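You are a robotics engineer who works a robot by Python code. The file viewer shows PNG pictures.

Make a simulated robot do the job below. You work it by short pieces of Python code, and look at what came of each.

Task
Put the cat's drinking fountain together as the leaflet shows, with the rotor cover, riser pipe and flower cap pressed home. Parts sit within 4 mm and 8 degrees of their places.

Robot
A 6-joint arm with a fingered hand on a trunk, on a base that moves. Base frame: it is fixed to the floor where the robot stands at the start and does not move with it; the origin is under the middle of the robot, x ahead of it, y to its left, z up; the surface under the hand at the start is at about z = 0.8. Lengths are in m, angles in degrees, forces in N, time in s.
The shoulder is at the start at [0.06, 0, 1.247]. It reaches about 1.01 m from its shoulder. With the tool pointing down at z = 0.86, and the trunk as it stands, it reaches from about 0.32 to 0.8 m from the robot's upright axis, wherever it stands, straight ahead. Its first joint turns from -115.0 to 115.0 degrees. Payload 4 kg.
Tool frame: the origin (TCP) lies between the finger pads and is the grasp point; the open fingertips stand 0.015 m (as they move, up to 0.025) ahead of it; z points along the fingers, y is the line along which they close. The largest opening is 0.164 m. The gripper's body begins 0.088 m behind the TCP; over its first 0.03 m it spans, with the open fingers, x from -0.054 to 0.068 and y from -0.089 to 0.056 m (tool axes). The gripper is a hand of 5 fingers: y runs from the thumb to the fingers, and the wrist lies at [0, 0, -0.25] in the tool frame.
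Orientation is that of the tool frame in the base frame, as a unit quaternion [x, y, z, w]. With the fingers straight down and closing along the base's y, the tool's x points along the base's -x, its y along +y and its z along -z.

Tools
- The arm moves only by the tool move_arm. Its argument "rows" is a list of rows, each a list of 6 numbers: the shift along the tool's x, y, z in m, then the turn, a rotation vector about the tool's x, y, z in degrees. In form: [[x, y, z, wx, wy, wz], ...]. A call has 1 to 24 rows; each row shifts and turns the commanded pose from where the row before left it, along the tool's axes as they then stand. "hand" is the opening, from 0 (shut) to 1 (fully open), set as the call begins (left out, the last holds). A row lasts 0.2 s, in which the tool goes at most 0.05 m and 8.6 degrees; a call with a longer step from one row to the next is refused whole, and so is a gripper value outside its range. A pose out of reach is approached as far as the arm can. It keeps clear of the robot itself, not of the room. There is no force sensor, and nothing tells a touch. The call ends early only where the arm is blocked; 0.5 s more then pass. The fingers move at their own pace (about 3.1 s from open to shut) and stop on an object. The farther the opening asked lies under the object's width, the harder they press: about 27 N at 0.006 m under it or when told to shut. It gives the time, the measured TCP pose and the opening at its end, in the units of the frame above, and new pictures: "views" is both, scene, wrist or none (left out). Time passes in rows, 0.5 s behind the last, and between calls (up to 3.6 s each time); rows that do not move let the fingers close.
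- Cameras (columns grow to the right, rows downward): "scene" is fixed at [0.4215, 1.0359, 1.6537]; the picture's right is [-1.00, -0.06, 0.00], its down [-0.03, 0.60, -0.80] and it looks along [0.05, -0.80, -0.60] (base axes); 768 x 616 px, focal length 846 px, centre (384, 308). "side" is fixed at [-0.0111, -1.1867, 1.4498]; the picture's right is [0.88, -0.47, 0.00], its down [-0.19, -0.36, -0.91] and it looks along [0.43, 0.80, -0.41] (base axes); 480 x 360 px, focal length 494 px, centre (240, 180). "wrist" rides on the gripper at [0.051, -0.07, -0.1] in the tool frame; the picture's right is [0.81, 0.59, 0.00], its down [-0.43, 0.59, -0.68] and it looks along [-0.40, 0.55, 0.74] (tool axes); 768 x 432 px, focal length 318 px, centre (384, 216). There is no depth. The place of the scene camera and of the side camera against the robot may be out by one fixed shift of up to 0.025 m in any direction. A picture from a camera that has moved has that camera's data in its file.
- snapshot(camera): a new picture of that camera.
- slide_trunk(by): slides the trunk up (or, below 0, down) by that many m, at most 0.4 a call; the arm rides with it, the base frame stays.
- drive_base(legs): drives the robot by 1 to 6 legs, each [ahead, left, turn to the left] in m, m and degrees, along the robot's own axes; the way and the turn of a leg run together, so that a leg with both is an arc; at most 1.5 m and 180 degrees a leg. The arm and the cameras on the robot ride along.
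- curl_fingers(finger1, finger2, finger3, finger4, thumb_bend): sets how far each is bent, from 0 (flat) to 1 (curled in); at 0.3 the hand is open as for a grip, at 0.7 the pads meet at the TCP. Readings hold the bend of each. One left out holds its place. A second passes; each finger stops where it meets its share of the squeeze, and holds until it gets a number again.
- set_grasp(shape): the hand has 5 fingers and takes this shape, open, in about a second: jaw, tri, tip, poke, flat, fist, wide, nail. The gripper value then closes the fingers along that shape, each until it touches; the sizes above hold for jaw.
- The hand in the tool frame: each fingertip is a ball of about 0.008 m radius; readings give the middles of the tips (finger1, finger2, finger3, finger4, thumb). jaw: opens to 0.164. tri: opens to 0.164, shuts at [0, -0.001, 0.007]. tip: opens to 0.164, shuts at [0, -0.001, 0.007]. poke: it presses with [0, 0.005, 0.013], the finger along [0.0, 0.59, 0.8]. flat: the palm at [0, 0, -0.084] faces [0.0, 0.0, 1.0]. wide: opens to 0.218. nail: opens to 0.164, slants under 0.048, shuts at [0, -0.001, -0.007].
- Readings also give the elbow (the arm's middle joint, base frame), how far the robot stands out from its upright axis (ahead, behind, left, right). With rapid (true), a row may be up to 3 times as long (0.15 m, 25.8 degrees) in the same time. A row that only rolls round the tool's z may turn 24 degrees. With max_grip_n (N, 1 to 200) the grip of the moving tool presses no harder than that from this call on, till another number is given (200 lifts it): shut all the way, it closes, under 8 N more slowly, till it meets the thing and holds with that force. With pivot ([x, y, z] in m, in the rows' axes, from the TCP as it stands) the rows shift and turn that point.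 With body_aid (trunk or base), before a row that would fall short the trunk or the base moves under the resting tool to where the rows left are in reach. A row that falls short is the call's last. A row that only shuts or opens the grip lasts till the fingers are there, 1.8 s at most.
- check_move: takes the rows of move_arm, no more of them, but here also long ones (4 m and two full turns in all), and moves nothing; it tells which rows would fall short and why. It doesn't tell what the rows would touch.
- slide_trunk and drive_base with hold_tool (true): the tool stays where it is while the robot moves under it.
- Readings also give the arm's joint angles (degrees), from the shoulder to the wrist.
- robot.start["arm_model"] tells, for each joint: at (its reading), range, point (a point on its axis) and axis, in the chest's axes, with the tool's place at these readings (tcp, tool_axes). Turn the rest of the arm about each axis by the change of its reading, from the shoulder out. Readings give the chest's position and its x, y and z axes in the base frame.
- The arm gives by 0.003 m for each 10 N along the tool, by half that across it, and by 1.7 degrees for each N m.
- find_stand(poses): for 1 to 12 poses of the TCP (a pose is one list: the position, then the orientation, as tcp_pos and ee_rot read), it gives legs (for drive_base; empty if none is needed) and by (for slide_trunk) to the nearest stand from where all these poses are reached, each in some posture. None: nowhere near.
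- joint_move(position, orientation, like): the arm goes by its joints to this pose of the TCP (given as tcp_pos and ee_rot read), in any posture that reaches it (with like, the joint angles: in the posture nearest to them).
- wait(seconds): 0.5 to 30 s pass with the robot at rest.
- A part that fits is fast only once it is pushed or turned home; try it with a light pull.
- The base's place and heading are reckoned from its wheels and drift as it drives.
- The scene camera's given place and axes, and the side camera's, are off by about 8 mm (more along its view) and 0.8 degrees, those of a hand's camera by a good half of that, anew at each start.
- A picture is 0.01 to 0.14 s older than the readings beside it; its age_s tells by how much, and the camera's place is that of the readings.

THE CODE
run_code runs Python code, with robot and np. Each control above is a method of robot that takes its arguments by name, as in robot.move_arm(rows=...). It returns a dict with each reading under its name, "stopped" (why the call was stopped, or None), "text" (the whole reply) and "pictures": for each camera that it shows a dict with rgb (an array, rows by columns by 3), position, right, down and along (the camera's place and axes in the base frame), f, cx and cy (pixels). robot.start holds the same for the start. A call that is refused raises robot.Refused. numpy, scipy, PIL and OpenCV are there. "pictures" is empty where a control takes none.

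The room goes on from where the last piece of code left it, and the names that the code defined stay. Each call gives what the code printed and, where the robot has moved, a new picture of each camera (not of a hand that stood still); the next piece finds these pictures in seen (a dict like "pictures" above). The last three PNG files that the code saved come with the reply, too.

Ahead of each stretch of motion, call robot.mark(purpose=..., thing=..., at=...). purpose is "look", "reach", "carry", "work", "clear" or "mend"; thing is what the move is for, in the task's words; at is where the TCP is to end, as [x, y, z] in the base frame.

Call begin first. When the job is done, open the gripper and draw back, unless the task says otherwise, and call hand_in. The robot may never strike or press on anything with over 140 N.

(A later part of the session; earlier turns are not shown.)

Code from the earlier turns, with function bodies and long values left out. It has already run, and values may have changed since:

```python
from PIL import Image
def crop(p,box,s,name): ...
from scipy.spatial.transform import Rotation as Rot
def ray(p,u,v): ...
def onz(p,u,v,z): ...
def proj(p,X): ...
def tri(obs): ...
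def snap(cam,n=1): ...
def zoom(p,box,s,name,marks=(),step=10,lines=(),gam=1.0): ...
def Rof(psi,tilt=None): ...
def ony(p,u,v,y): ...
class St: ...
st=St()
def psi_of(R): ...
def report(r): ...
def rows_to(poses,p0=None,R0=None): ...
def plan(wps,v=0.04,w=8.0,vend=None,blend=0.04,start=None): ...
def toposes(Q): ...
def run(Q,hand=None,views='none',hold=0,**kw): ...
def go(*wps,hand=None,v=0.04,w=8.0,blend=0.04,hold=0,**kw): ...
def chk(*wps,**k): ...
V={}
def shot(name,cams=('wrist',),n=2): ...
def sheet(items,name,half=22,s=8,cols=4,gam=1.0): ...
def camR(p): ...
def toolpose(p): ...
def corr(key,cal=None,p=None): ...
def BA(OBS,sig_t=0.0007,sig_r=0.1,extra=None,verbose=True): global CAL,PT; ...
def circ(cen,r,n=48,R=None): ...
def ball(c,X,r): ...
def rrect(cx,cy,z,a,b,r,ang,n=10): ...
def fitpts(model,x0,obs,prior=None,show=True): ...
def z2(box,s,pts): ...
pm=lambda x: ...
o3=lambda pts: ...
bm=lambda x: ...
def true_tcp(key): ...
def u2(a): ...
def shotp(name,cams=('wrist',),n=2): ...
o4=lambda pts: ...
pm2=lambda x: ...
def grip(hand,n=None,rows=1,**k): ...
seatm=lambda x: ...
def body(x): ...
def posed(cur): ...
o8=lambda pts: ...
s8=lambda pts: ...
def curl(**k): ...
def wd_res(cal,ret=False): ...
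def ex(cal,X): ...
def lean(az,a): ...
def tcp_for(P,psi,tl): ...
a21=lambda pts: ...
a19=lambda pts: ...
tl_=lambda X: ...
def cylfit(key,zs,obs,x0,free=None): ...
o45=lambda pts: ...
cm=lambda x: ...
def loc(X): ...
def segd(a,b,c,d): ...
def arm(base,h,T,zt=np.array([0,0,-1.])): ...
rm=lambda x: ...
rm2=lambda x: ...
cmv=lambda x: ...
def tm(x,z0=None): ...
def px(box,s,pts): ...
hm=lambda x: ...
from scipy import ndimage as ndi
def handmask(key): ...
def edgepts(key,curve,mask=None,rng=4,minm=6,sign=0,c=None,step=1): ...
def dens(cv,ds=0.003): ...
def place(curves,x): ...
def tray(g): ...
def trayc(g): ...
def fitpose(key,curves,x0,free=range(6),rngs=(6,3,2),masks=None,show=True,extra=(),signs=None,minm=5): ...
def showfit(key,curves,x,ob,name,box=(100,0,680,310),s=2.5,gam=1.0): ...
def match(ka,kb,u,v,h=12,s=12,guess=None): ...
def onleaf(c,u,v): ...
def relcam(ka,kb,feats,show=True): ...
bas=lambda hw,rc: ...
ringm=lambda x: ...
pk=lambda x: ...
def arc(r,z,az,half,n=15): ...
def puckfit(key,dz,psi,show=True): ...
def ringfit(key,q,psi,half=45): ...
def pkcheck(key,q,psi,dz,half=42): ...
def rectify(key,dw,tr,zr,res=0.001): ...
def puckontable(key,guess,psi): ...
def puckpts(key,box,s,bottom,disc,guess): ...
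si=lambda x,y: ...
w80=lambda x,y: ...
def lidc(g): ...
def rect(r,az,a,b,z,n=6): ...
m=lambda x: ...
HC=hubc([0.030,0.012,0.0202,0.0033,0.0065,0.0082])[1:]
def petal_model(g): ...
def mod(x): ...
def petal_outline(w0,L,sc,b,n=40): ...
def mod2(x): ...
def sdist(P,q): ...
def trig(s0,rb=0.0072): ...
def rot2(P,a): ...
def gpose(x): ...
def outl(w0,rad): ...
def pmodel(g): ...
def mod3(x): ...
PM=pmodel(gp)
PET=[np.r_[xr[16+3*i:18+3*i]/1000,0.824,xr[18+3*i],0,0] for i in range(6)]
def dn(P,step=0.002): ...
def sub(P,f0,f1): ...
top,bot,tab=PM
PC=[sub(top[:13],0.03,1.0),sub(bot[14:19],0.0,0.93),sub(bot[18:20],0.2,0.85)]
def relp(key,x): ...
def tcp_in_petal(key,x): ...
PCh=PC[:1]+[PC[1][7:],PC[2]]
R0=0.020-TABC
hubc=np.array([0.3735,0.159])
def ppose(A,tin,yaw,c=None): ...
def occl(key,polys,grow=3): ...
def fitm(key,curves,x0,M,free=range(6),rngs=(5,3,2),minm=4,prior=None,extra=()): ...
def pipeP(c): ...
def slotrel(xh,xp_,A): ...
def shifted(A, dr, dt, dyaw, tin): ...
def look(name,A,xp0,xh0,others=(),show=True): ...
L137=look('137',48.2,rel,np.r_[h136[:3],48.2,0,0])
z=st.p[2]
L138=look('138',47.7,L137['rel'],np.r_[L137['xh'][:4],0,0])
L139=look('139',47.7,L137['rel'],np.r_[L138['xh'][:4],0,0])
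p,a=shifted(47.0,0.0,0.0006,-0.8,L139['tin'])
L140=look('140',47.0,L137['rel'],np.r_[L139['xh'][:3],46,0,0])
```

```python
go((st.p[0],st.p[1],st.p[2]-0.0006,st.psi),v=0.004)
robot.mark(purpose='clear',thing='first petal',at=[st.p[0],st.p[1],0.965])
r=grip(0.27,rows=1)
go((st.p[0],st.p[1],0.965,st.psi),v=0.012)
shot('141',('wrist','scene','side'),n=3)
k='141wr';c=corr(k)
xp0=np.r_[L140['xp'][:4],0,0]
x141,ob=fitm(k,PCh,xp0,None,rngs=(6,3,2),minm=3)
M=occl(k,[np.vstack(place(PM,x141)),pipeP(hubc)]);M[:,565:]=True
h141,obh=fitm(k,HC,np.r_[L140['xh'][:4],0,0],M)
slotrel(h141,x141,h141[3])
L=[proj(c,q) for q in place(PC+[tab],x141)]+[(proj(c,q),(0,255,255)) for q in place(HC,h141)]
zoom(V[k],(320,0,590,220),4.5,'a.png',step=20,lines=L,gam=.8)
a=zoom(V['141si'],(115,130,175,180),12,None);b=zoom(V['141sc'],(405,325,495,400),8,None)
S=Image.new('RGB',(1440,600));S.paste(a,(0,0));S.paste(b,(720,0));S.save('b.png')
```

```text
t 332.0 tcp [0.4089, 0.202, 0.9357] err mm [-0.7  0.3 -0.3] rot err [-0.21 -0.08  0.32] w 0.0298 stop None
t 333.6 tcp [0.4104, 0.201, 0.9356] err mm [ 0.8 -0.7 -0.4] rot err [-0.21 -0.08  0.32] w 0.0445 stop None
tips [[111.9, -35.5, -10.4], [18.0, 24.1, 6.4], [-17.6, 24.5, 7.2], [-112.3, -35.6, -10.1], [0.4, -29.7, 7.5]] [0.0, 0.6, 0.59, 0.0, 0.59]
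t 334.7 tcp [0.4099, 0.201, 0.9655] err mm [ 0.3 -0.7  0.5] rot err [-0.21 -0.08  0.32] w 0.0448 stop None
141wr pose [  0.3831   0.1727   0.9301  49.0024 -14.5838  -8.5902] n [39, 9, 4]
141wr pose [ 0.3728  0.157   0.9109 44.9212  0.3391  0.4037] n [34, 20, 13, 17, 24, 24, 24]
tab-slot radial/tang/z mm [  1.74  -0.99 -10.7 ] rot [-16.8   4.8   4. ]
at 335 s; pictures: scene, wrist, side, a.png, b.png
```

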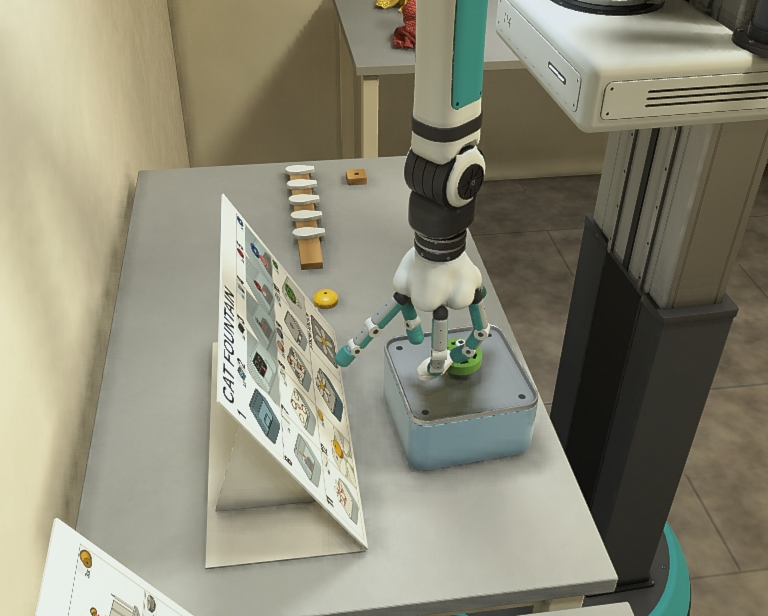

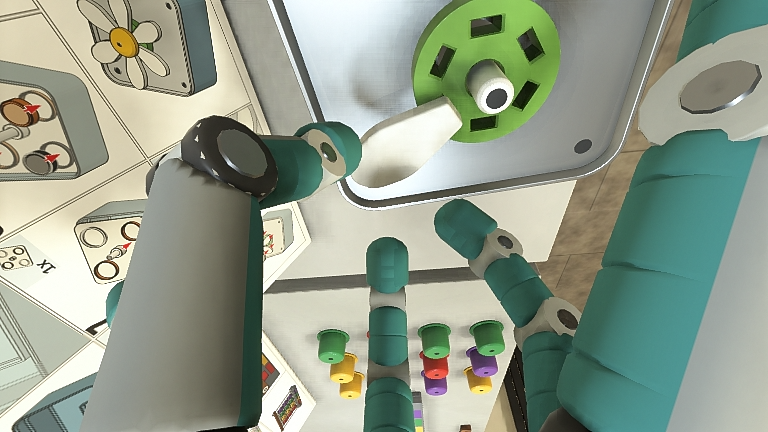

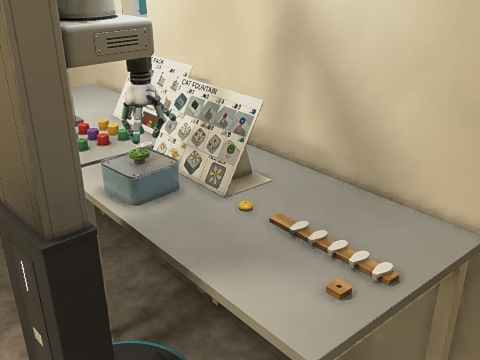

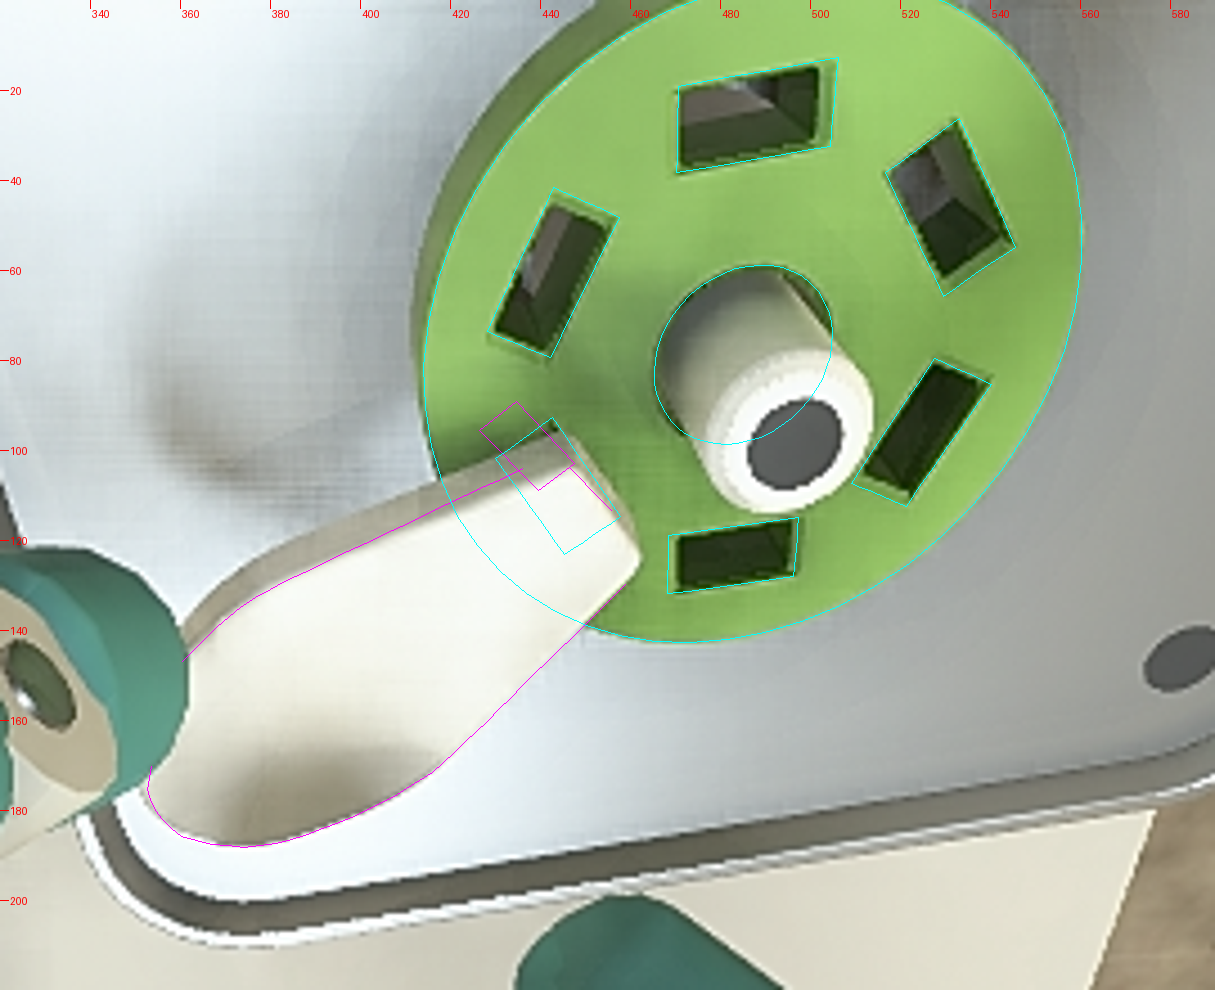

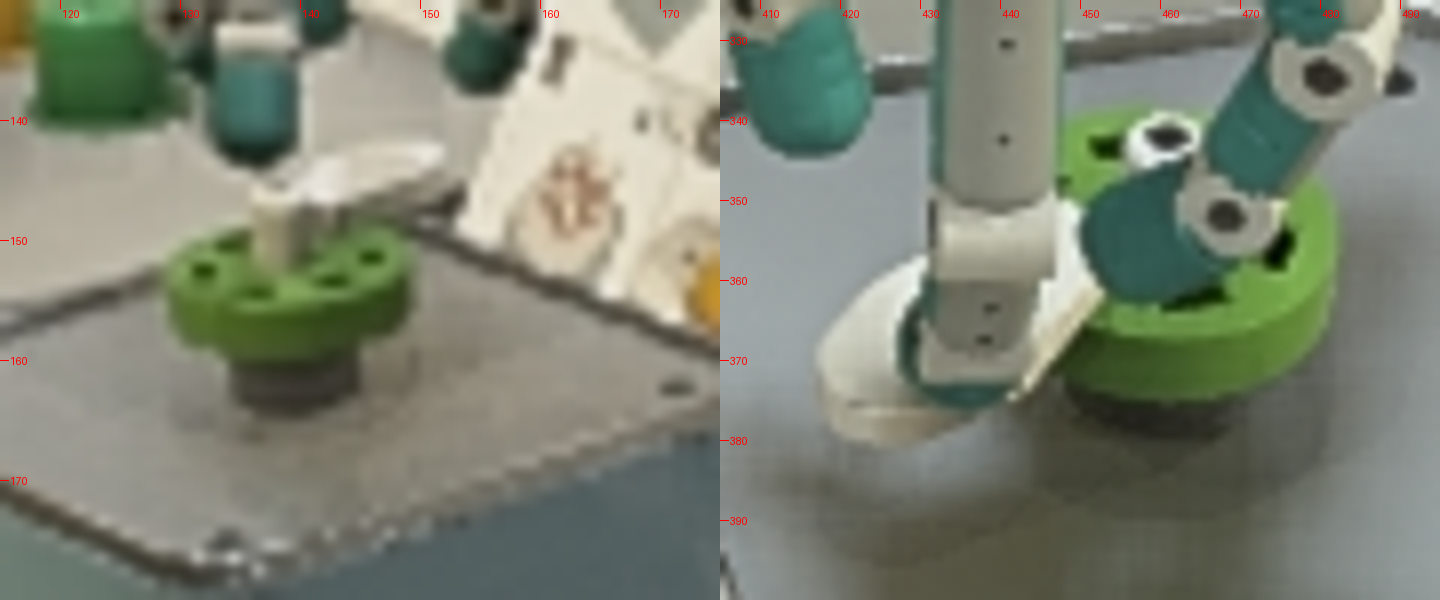

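```python
b_=((320,0,590,220),4.5)
ex=[(k,0,px(*b_,[(632,573),(560,650),(490,718),(430,775),(370,815),(300,842),(240,847),(190,838),(155,812),(144,785)])),(k,1,px(*b_,[(535,437),(440,479),(350,517),(280,549),(230,583),(195,617),(585,449),(620,497)])),(k,0,px(*b_,[(530,476),(440,514),(350,552),(280,583)]))]
b2=((405,325,495,400),8)
ex2=[('141sc',0,px(*b2,[(170,263),(130,293),(105,330),(97,358),(108,392),(150,407),(185,407),(330,345),(365,300)])),('141sc',1,px(*b2,[(110,425),(150,444),(200,442),(240,430),(330,368),(375,312)]))]
def f(y):
    x=y/[1000,1000,1000,1,1,1];return place(PM,x)
y=fitpts(f,xp0*[1000,1000,1000,1,1,1],ex)
slotrel(h141,y/[1000,1000,1000,1,1,1],h141[3])
def f2(y):
    P=f(y[:6]);return P+[q+y[6:]/1000 for q in P]
y2=fitpts(f2,np.r_[y,0,0,0],ex+[(a,i+3,p) for a,i,p in ex2],prior=lambda y:y[6:]/1.5)
x141=y2[:6]/[1000,1000,1000,1,1,1];slotrel(h141,x141,h141[3])
zoom(V[k],*b_,'a.png',step=20,lines=[proj(c,q) for q in place(PM,x141)],gam=.8)
zoom(V['141sc'],*b2,'b.png',lines=[proj(corr('141sc'),q) for q in f2(y2)[3:]]+[(proj(corr('141sc'),q),(0,255,255)) for q in place(HC,h141)])
```

```text
fit [383.0317 169.6318 929.1377  46.0726  -0.6529   0.8243] rms 0.42 n 22
tab-slot radial/tang/z mm [  0.6    1.87 -12.17] rot [-0.4  1.   1.1]
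fit [382.9542 169.6026 929.1185  45.9187  -0.9208   0.1232   2.5015  -0.0476   0.1239] rms 0.53 n 40
tab-slot radial/tang/z mm [  0.63   1.67 -12.16] rot [-1.1  0.7  1. ]
at 335 s; pictures: a.png, b.png
```

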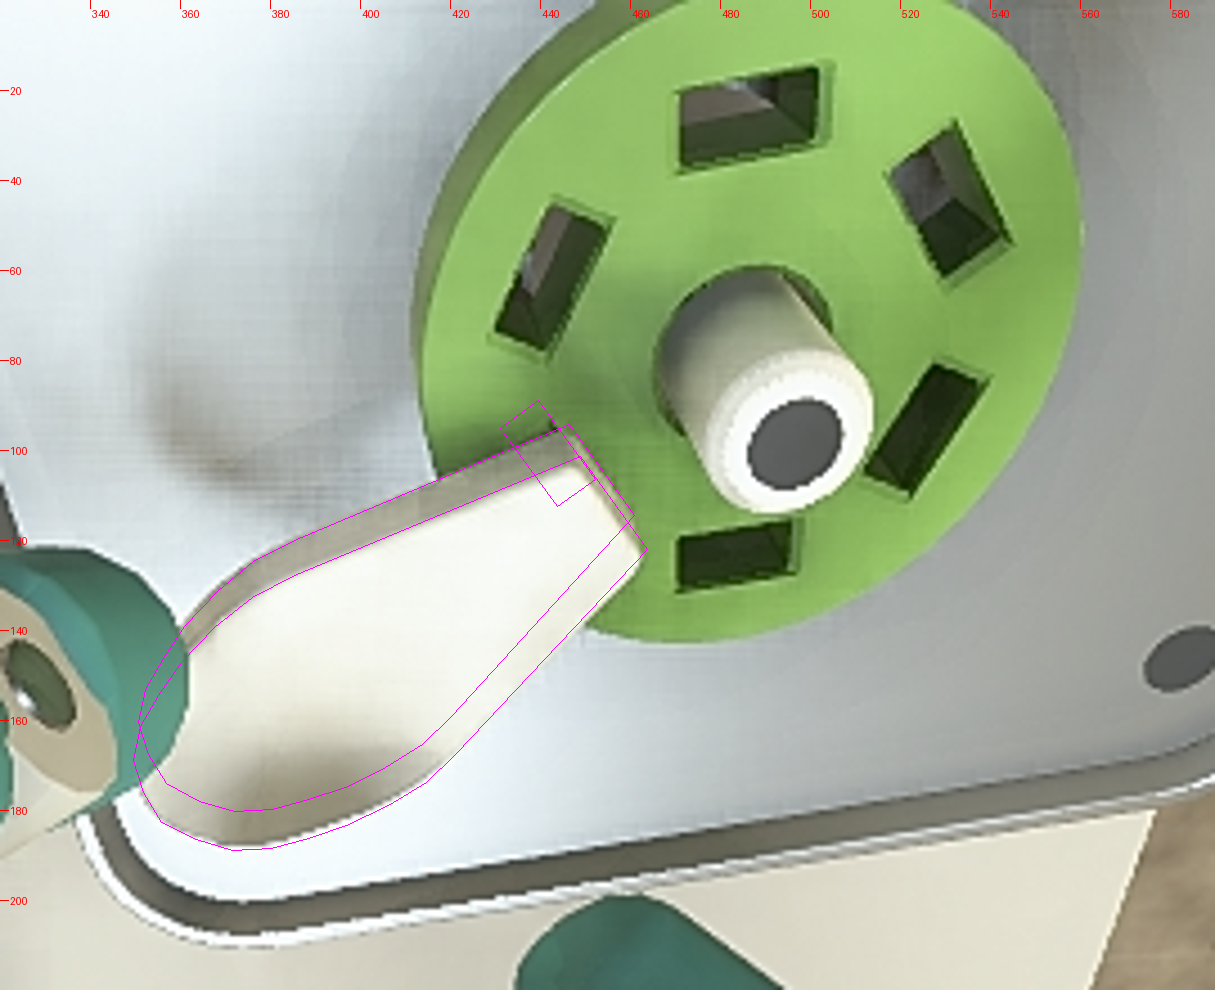

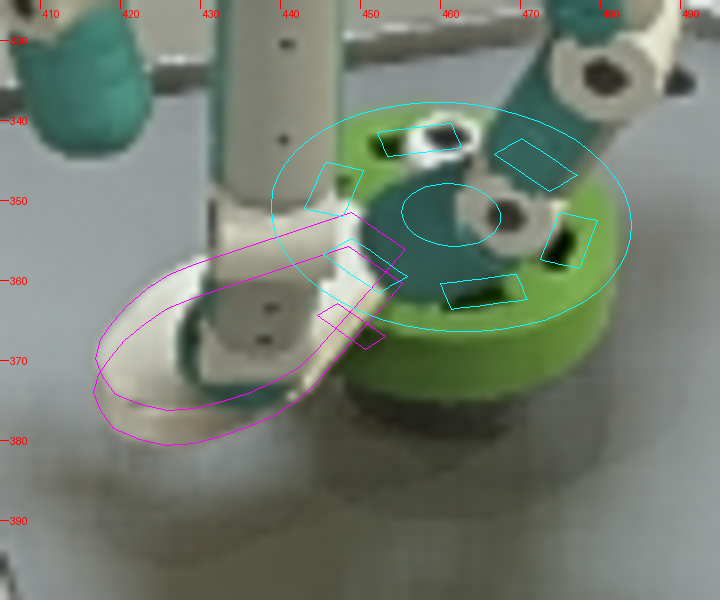

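```python
def hoverfit(name,i,show=True,rngs=(6,3,2)):
    shot(name,n=3);k=name+'wr';best=None
    x0=PET[i].copy()
    # coarse search on the edge strength, then fit
    a=ndi.gaussian_filter(V[k]['rgb'].astype(float),(1,1,0));g=np.sqrt(sum(ndi.sobel(a[...,j],0)**2+ndi.sobel(a[...,j],1)**2 for j in range(3)))
    c=corr(k);P=np.vstack(place(PCh,x0))
    for dx in np.arange(-5,5.1,0.5):
        for dy in np.arange(-5,5.1,0.5):
            U=proj(c,P+[dx/1000,dy/1000,0]);s=np.minimum(ndi.map_coordinates(g,[U[:,1]-.5,U[:,0]-.5],order=1),250).mean()
            if best is None or s>best[0]:best=(s,dx,dy)
    x0[:2]+=np.array(best[1:])/1000
    x,ob=fitm(k,PCh,x0,None,free=[0,1,2,3],rngs=(3,2),minm=3)
    t,yw=tcp_in_petal(k,x)
    if show:showfit(k,PC+[tab],x,ob,'a.png',box=(320,70,500,250),s=5,gam=.8)
    return x,t,yw
p,a=gpose(PET[1]);print(p,a)
W=[(0.42,0.18,0.98,st.psi-2),(0.49,0.0,0.975,22),(p[0]-0.008,p[1]+0.02,0.90,a),(p[0],p[1],0.850,a)]
chk(*W,blend=0.05)
robot.mark(purpose='reach',thing='second petal',at=[p[0],p[1],0.83])
go(*W,blend=0.05,v=0.04)
x142,t,yw=hoverfit('142',1)
```

```text
[ 0.651  -0.2822] 3.0269088033214935
16 every row is in reach
fingertips at the last pose, as now bent (base frame): [[0.54, -0.326, 0.862], [0.632, -0.26, 0.846], [0.668, -0.258, 0.845], [0.766, -0.314, 0.863], [0.653, -0.313, 0.845]]
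t 338.9 tcp [0.65, -0.2844, 0.8497] err mm [-1.  -2.2 -0.3] rot err [ 0.23 -0.11  0.3 ] w 0.0448 stop None
142wr pose [ 0.6139 -0.2922  0.8228 12.3174  0.      0.    ] n [40, 14, 4]
tcp in petal mm [37.8 -0.5 26.8] yaw -9.0 gap [np.float64(13.0), np.float64(11.7), np.float64(14.8)] z [20.4 19.6 19.2]
at 339 s; pictures: scene, wrist, side, a.png
```

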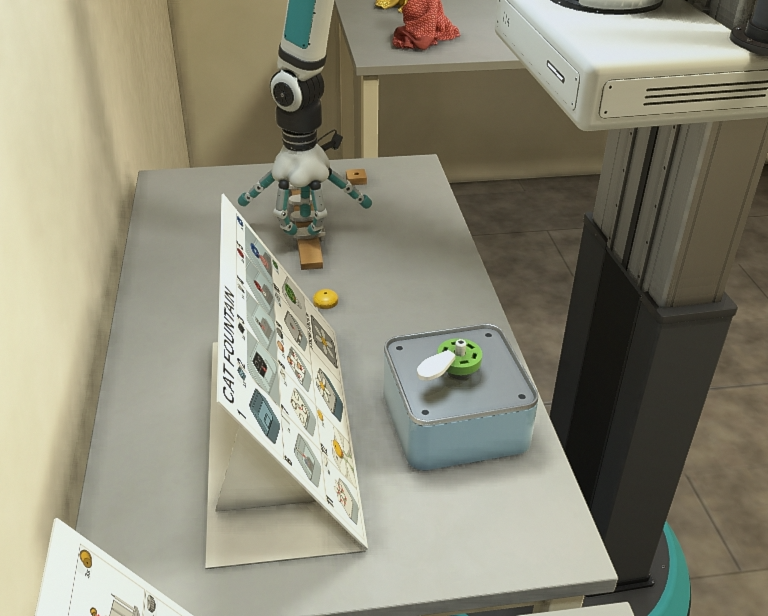

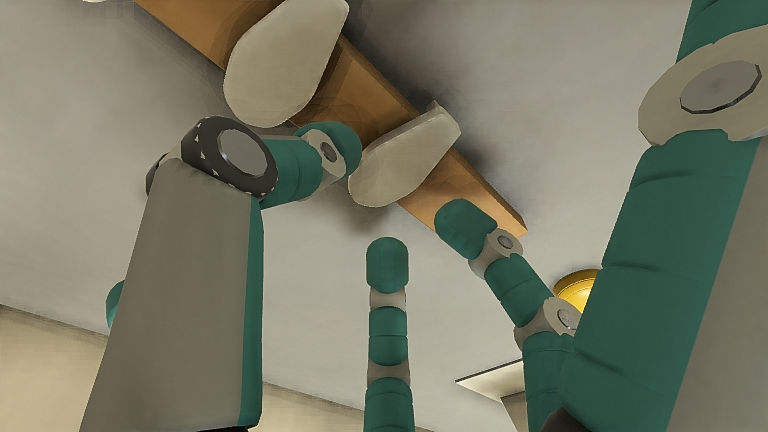

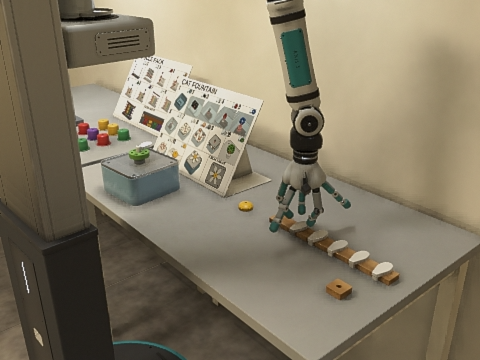

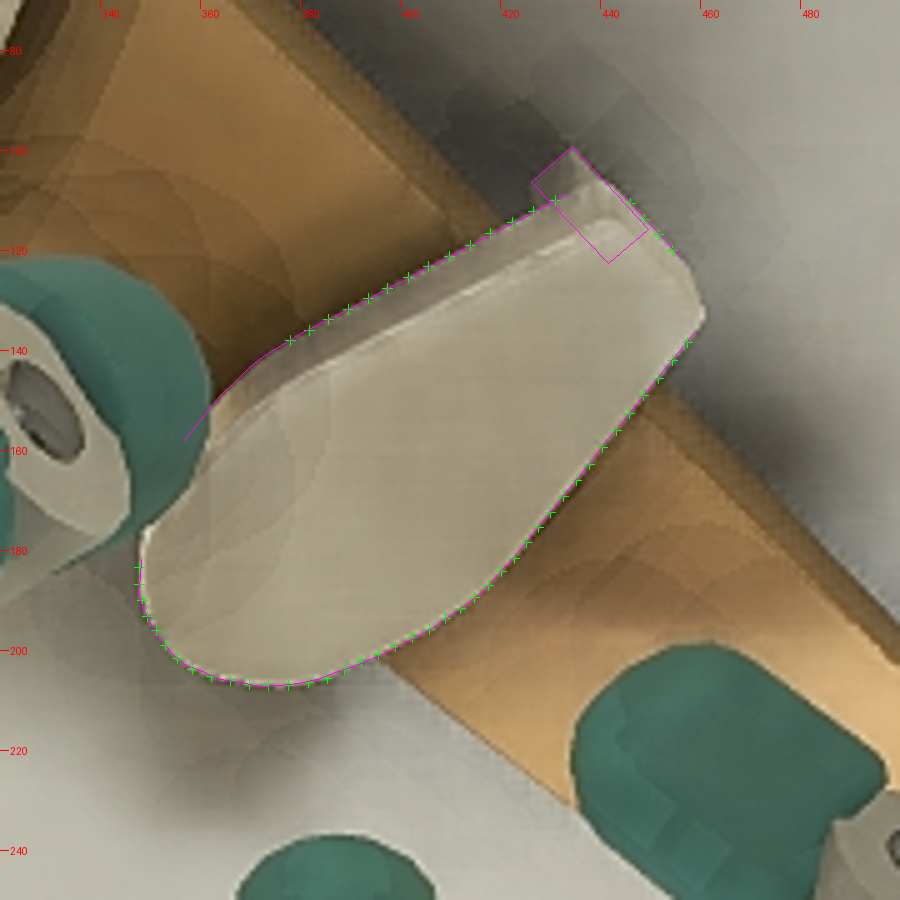

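```python
def rerr():return np.array(st.last['tcp_pos'])-st.p
def descend(x,t,yw,s0=0.040,lat=0.001,y0=-7.0,zt=0.0060):
    e=rerr();d=(s0-t[0])*u2(x[3])+(lat-t[1])*u2(x[3]+90);q=st.p[:2]+d+0.5*e[:2];a=st.psi+(y0-yw)
    z=st.p[2]-(t[2]-zt)+0.5*(e[2]-0.0015)
    print('to',np.round(q,4),round(z,4),round(a,1))
    go((q[0],q[1],st.p[2]-0.010,a),(q[0],q[1],z,a),v=0.008)
descend(x142,t,yw)
PET[1][:4]=np.r_[x142[:2],0.824,x142[3]]
x143,t,yw=hoverfit('143',1)
```

```text
to [ 0.6524 -0.2814] 0.8283 5.0
t 340.2 tcp [0.6514, -0.2828, 0.8299] err mm [-1.  -1.4  1.6] rot err [-0.    0.11  0.05] w 0.0448 stop None
143wr pose [ 0.6127 -0.2916  0.8232 12.3444  0.      0.    ] n [40, 14, 4]
tcp in petal mm [41.1  0.7  7.5] yaw -7.3 gap [np.float64(13.0), np.float64(14.6), np.float64(13.9)] z [1.  0.1 0.1]
at 340 s; pictures: scene, wrist, side, a.png
```

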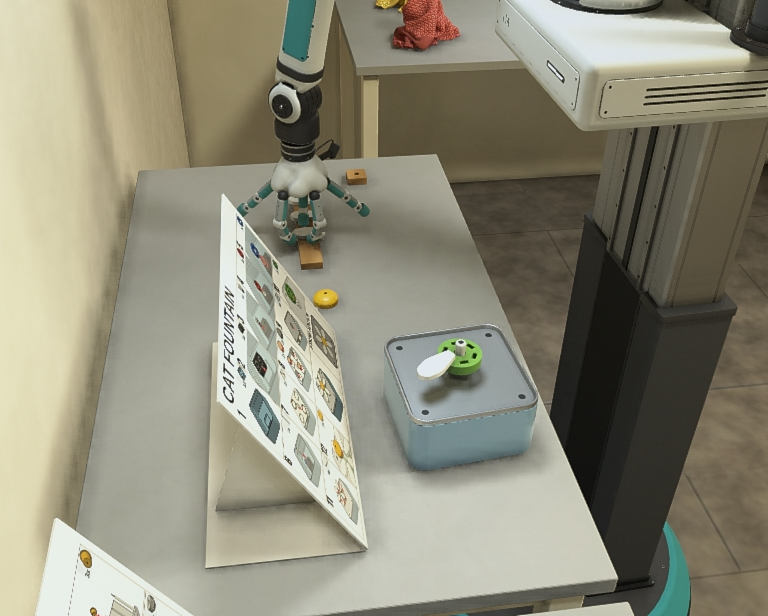

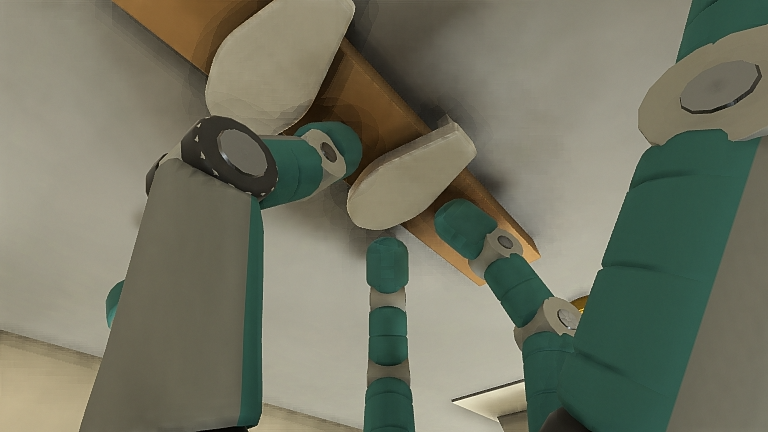

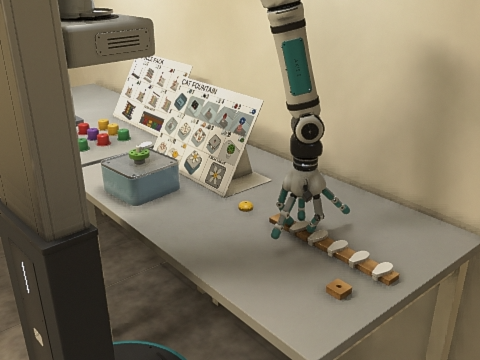

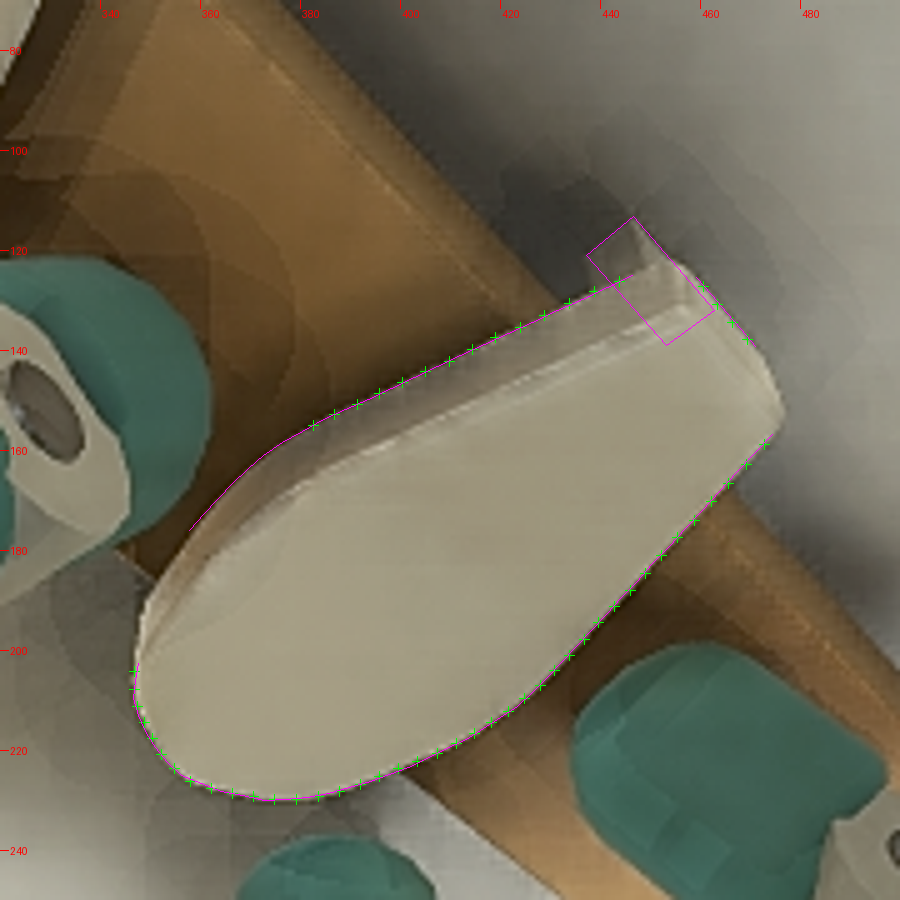

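```python
def take(name,t,xprev,kprev,to,thing,n=5.5):
    dz=max(0,t[2]-0.0063)
    go((st.p[0],st.p[1],st.p[2]-dz,st.psi),v=0.01,hand=0.0,max_grip_n=n,hold=7)
    print(np.round(np.array(st.last['fingertips'])*1000,1).tolist())
    robot.mark(purpose='carry',thing=thing,at=list(to))
    go((st.p[0],st.p[1],0.850,st.psi),v=0.008)
    shot(name,n=3);k=name+'wr';c=corr(k);r_=relp(kprev,xprev)
    R=c['TR']@r_[1];xg=np.r_[c['T']+c['TR']@(r_[0]-[0,0,dz]),np.degrees(np.arctan2(R[1,0],R[0,0])),0,0]
    x,ob=fitm(k,PCh,xg,None,rngs=(5,3,2),minm=3,prior=lambda x:x[4:]/1.0)
    tin,yw=tcp_in_petal(k,x);print(np.round(V[k]['tips']*1000,1).tolist())
    showfit(k,PC+[tab],x,ob,'a.png',box=(320,100,500,250),s=6,gam=.8)
    return relp(k,x),tin,yw
rel,tin,yw=take('144',t,x143,'143wr',[0.334,0.119,0.936],'second petal')
```

```text
t 342.3 tcp [0.6526, -0.2829, 0.8296] err mm [ 0.2 -1.5  2.4] rot err [-0.    0.11  0.05] w 0.028 stop None
[[96.2, -31.5, 1.7], [13.2, 19.0, 7.0], [-13.3, 17.4, 6.4], [-100.9, -33.4, -1.3], [-0.3, -21.8, 7.3]]
t 343.8 tcp [0.6525, -0.2822, 0.8517] err mm [ 0.1 -0.8  1.7] rot err [-0.    0.11  0.05] w 0.0276 stop None
144wr pose [ 0.6138 -0.2923  0.8447 12.1392  0.0785  0.1663] n [39, 14, 4]
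tcp in petal mm [41.3  0.8  6.8] yaw -7.2 gap [np.float64(6.7), np.float64(5.6), np.float64(6.1)] z [-0.3  0.5 -0.4]
[[97.0, -32.8, 0.8], [13.2, 19.0, 7.0], [-13.1, 16.4, 6.3], [-97.3, -31.9, 0.6], [-0.3, -21.8, 7.3]]
at 344 s; pictures: scene, wrist, side, a.png
```

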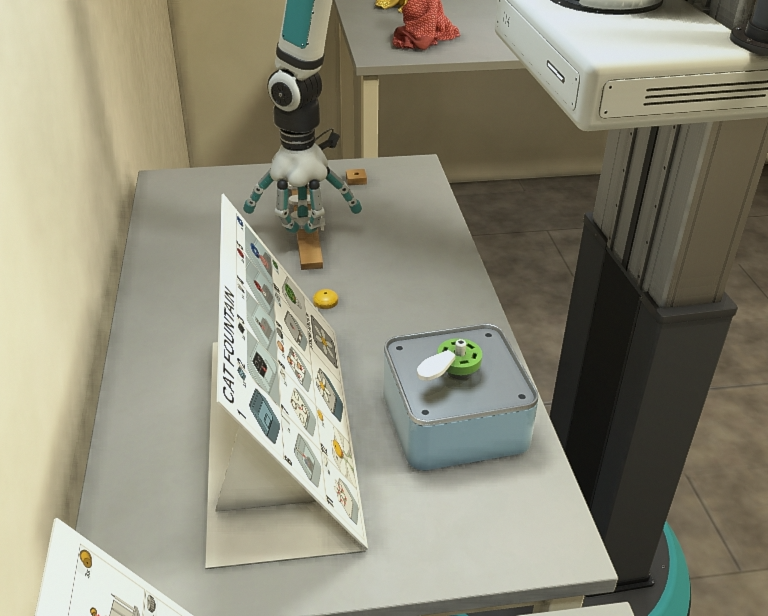

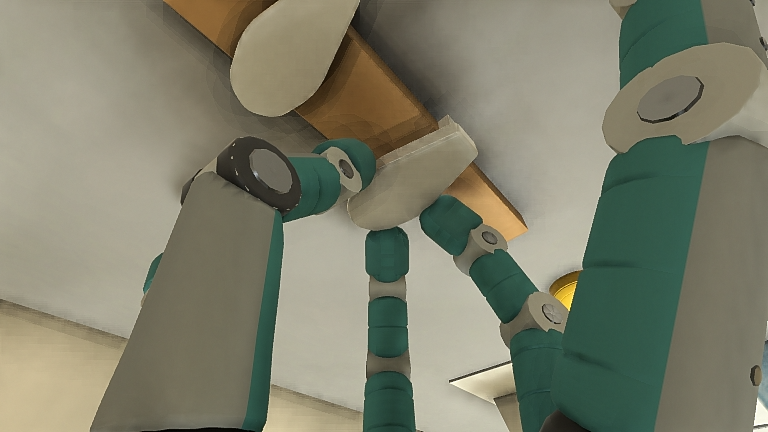

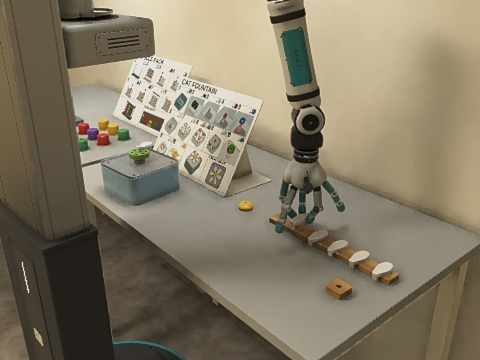

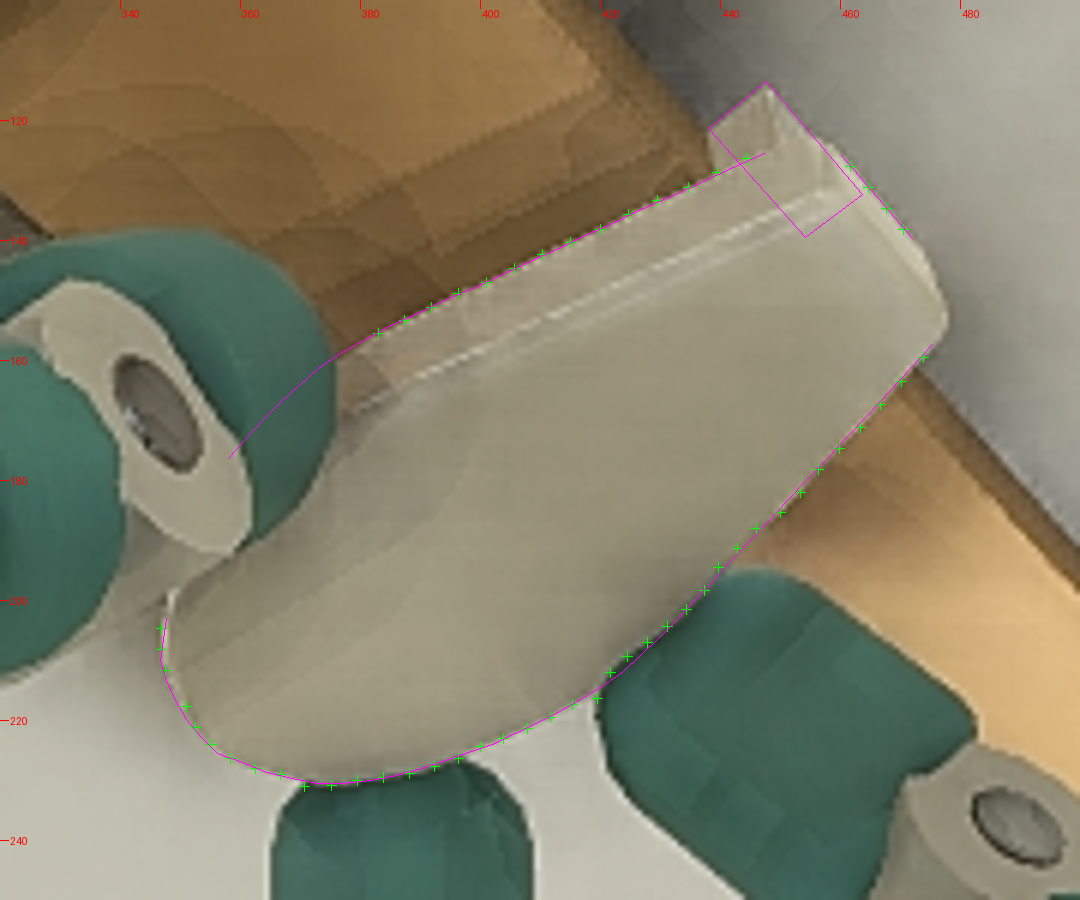

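```python
hubc=np.array([0.3732,0.1586]);HT=0.9228
A=-135.0;p,a=ppose(A,tin,yw);print(p,a)
W=[(0.635,-0.265,0.895,st.psi-4),(0.47,-0.02,0.965,-85),(0.385,0.085,0.972,-128),(p[0]+0.004,p[1]-0.002,0.970,a),(p[0],p[1],0.953,a)]
chk(*W,blend=0.04)
Q=plan(W,v=0.035,blend=0.04);print([round(arm((0.162,-0.079,15),1.431,q[:3])['D'],3) for q in Q])
```

```text
[0.3338 0.118 ] -142.225370812874
21 every row is in reach
fingertips at the last pose, as now bent (base frame): [[0.391, 0.202, 0.952], [0.355, 0.111, 0.946], [0.334, 0.096, 0.946], [0.237, 0.083, 0.952], [0.32, 0.135, 0.946]]
[np.float64(0.572), np.float64(0.541), np.float64(0.515), np.float64(0.492), np.float64(0.47), np.float64(0.448), np.float64(0.428), np.float64(0.408), np.float64(0.389), np.float64(0.372), np.float64(0.356), np.float64(0.341), np.float64(0.33), np.float64(0.321), np.float64(0.314), np.float64(0.309), np.float64(0.306), np.float64(0.304), np.float64(0.302), np.float64(0.305), np.float64(0.313)]
at 344 s; pictures: scene, wrist, side
```

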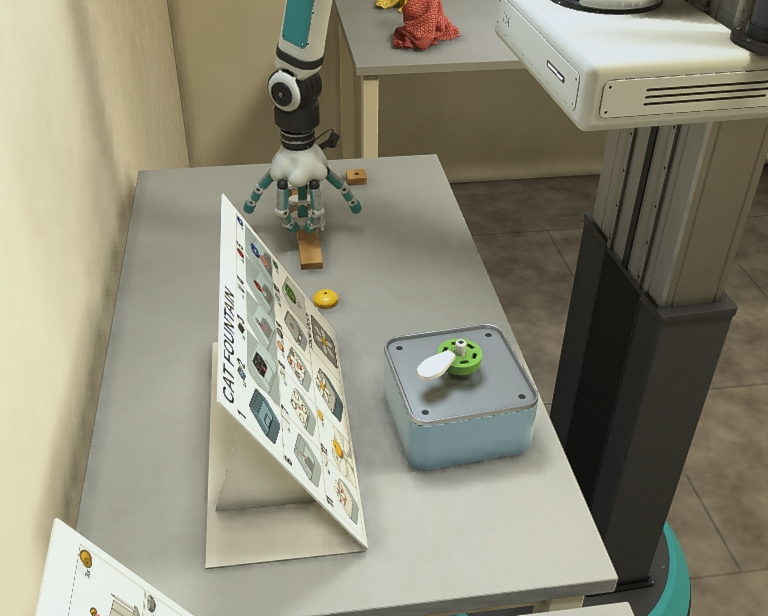

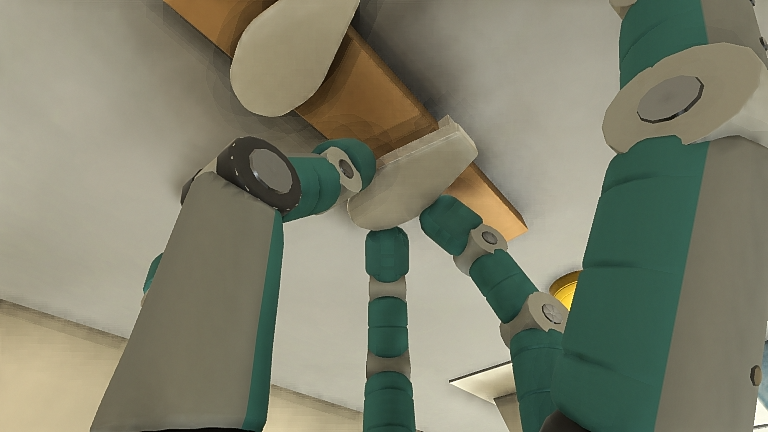

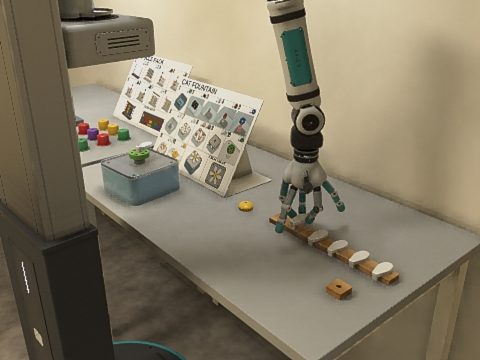

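```python
B=np.array([0.1584,-0.0811])
def L2W(x,y,z):return np.r_[B+x*u2(15)+y*u2(105),z]
lines=lambda c:[(proj(c,[L2W(x,y,0.7),L2W(x,y,1.2)]),col) for x,col in((0.0,(255,0,0)),(0.05,(0,255,0)),(0.10,(0,255,255))) for y in(-0.1,0.1)]
zoom(seen['scene'],(500,80,768,600),2,'a.png',step=50,lines=lines(corr('141sc')))
zoom(seen['side'],(0,0,200,360),3,'b.png',step=50,lines=lines(corr('141si')))
```

```text
at 344 s; pictures: a.png, b.png
```

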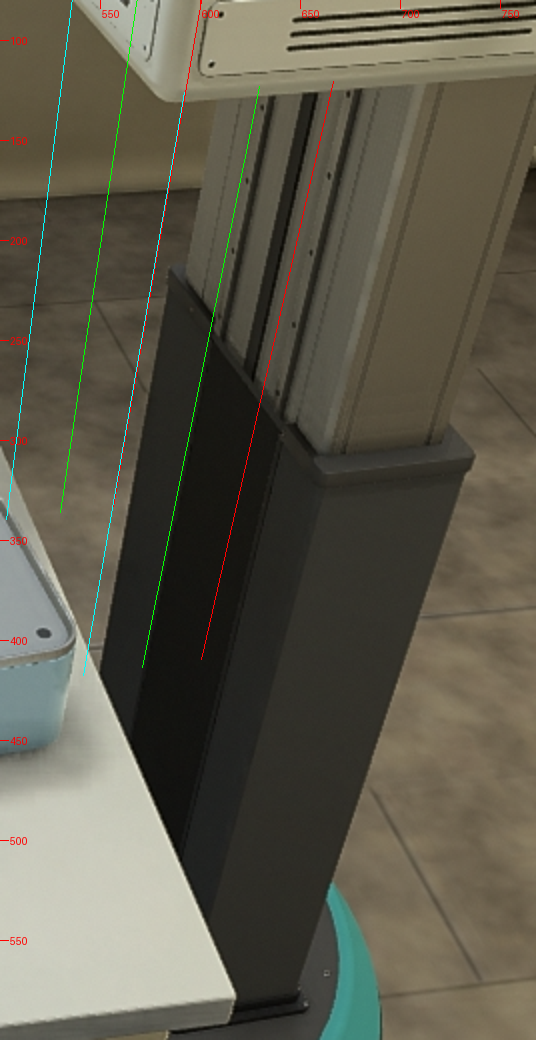

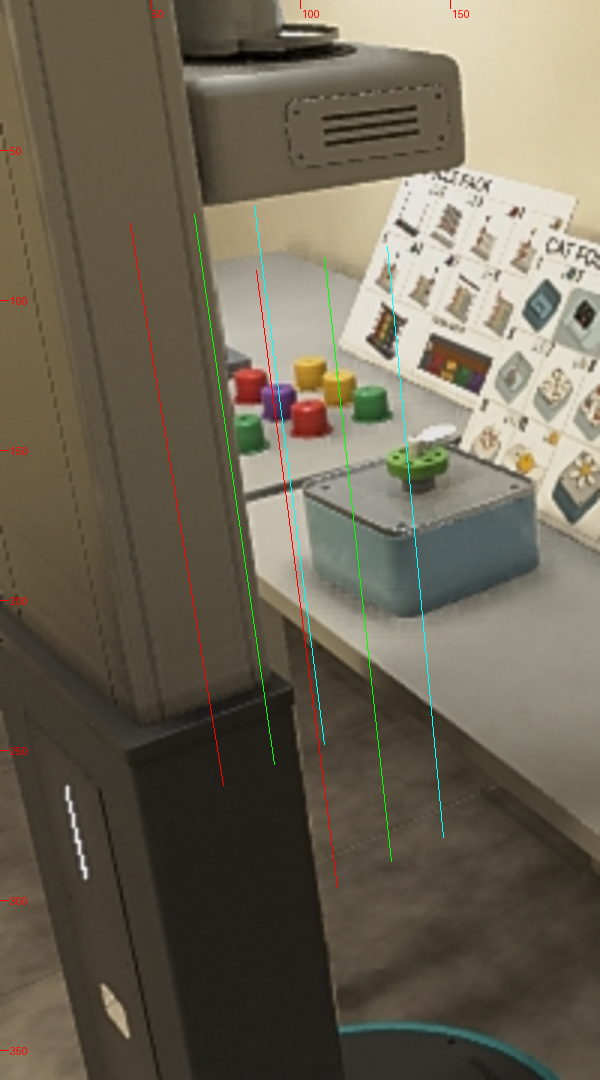

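```python
go(*W,blend=0.04,v=0.035)
def seated(A):return np.r_[hubc+R0*u2(A),HT+0.0077,A,0,0]
def hubguess(name,xh0,others,xpg=None):
    # coarse search of the hub's place in this picture
    k=name+'wr';c=corr(k)
    a=ndi.gaussian_filter(V[k]['rgb'].astype(float),(1,1,0));g=np.sqrt(sum(ndi.sobel(a[...,j],0)**2+ndi.sobel(a[...,j],1)**2 for j in range(3)))
    best=None
    for da in (-3,-1.5,0,1.5,3):
        P=np.vstack(place(HC,xh0+[0,0,0,da,0,0]))
        for dx in np.arange(-4,4.1,0.5):
            for dy in np.arange(-4,4.1,0.5):
                U=proj(c,P+[dx/1000,dy/1000,0]);s=np.minimum(ndi.map_coordinates(g,[U[:,1]-.5,U[:,0]-.5],order=1),300).mean()
                if best is None or s>best[0]:best=(s,dx,dy,da)
    return xh0+[best[1]/1000,best[2]/1000,0,best[3],0,0]
def look(name,A,xp0,xh0,others=(),show=True,new=True):
    if new:shot(name,n=3)
    k=name+'wr';c=corr(k)
    R=c['TR']@xp0[1];t=c['T']+c['TR']@xp0[0];yaw=np.degrees(np.arctan2(R[1,0],R[0,0]));yaw=A+(yaw-A+180)%360-180
    tl_=np.degrees((Rot.from_matrix(R)*Rot.from_euler('z',-yaw,degrees=True)).as_rotvec())
    xg=np.r_[t,yaw,tl_[:2]]
    xp_,ob=fitm(k,PCh,xg,None,rngs=(3,2),minm=3,prior=lambda x:np.r_[(x[4:]-xg[4:])/0.5,(x[2]-xg[2])/0.0004])
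    tin,yw=tcp_in_petal(k,xp_)
    xh0=hubguess(name,xh0,others)
    oth=[np.r_[xh0[:2]+R0*u2(o),xh0[2]+0.0197,o,0,0] for o in [xh0[3]+60*np.round((o-xh0[3])/60) for o in others]]
    polys=[np.vstack(place(PM,xp_)),pipeP(xh0)]+[np.vstack(place(PM[:2],o)) for o in oth]
    M=occl(k,polys);M[:,565:]=True
    xh,obh=fitm(k,HC,xh0,M,rngs=(4,3,2),prior=lambda x:np.r_[(x[4:]-xh0[4:])/0.7,(x[2]-xh0[2])/0.0015])
    As=xh[3]+60*np.round((A-xh[3])/60)
    d,e=slotrel(xh,xp_,As)
    if show:
        L=[proj(c,q) for q in place(PC+[tab],xp_)]+[(proj(c,q),(0,255,255)) for q in place(HC,xh)]
        a=zoom(V[k],(415,90,495,165),9,None,lines=L,gam=.8)
        b=zoom(V[k],(330,0,610,240),2.8,None,step=20,lines=L,marks=[(u,v,(255,0,0)) for o in obh+ob for u,v in o[2]],gam=.8)
        S=Image.new('RGB',(a.width+b.width,a.height));S.paste(a,(0,0));S.paste(b,(a.width,0));S.save('a.png')
    return dict(xp=xp_,xh=xh,d=d,e=e,tin=tin,rel=relp(k,xp_),A=As)
L145=look('145',A,rel,np.r_[hubc,HT-0.012,45,0,0],others=[45])
```

```text
t 349.1 tcp [0.3328, 0.118, 0.9539] err mm [-1.  -0.   0.9] rot err [-0.25  0.03  0.04] w 0.027 stop None
145wr pose [   0.364     0.1484    0.9478 -134.4057   -0.0978   -0.265 ] n [39, 14, 4]
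tcp in petal mm [41.7  0.5  7. ] yaw -7.7 gap [np.float64(6.0), np.float64(5.5), np.float64(6.3)] z [ 0.2  0.7 -0.2]
145wr pose [ 0.3749  0.1582  0.9111 47.5965 -0.2984 -0.1192] n [25, 14, 23, 22, 5, 12, 14]
tab-slot radial/tang/z mm [-0.66 -1.43  6.45] rot [-0.   0.2 -2. ]
at 349 s; pictures: scene, wrist, side, a.png
```

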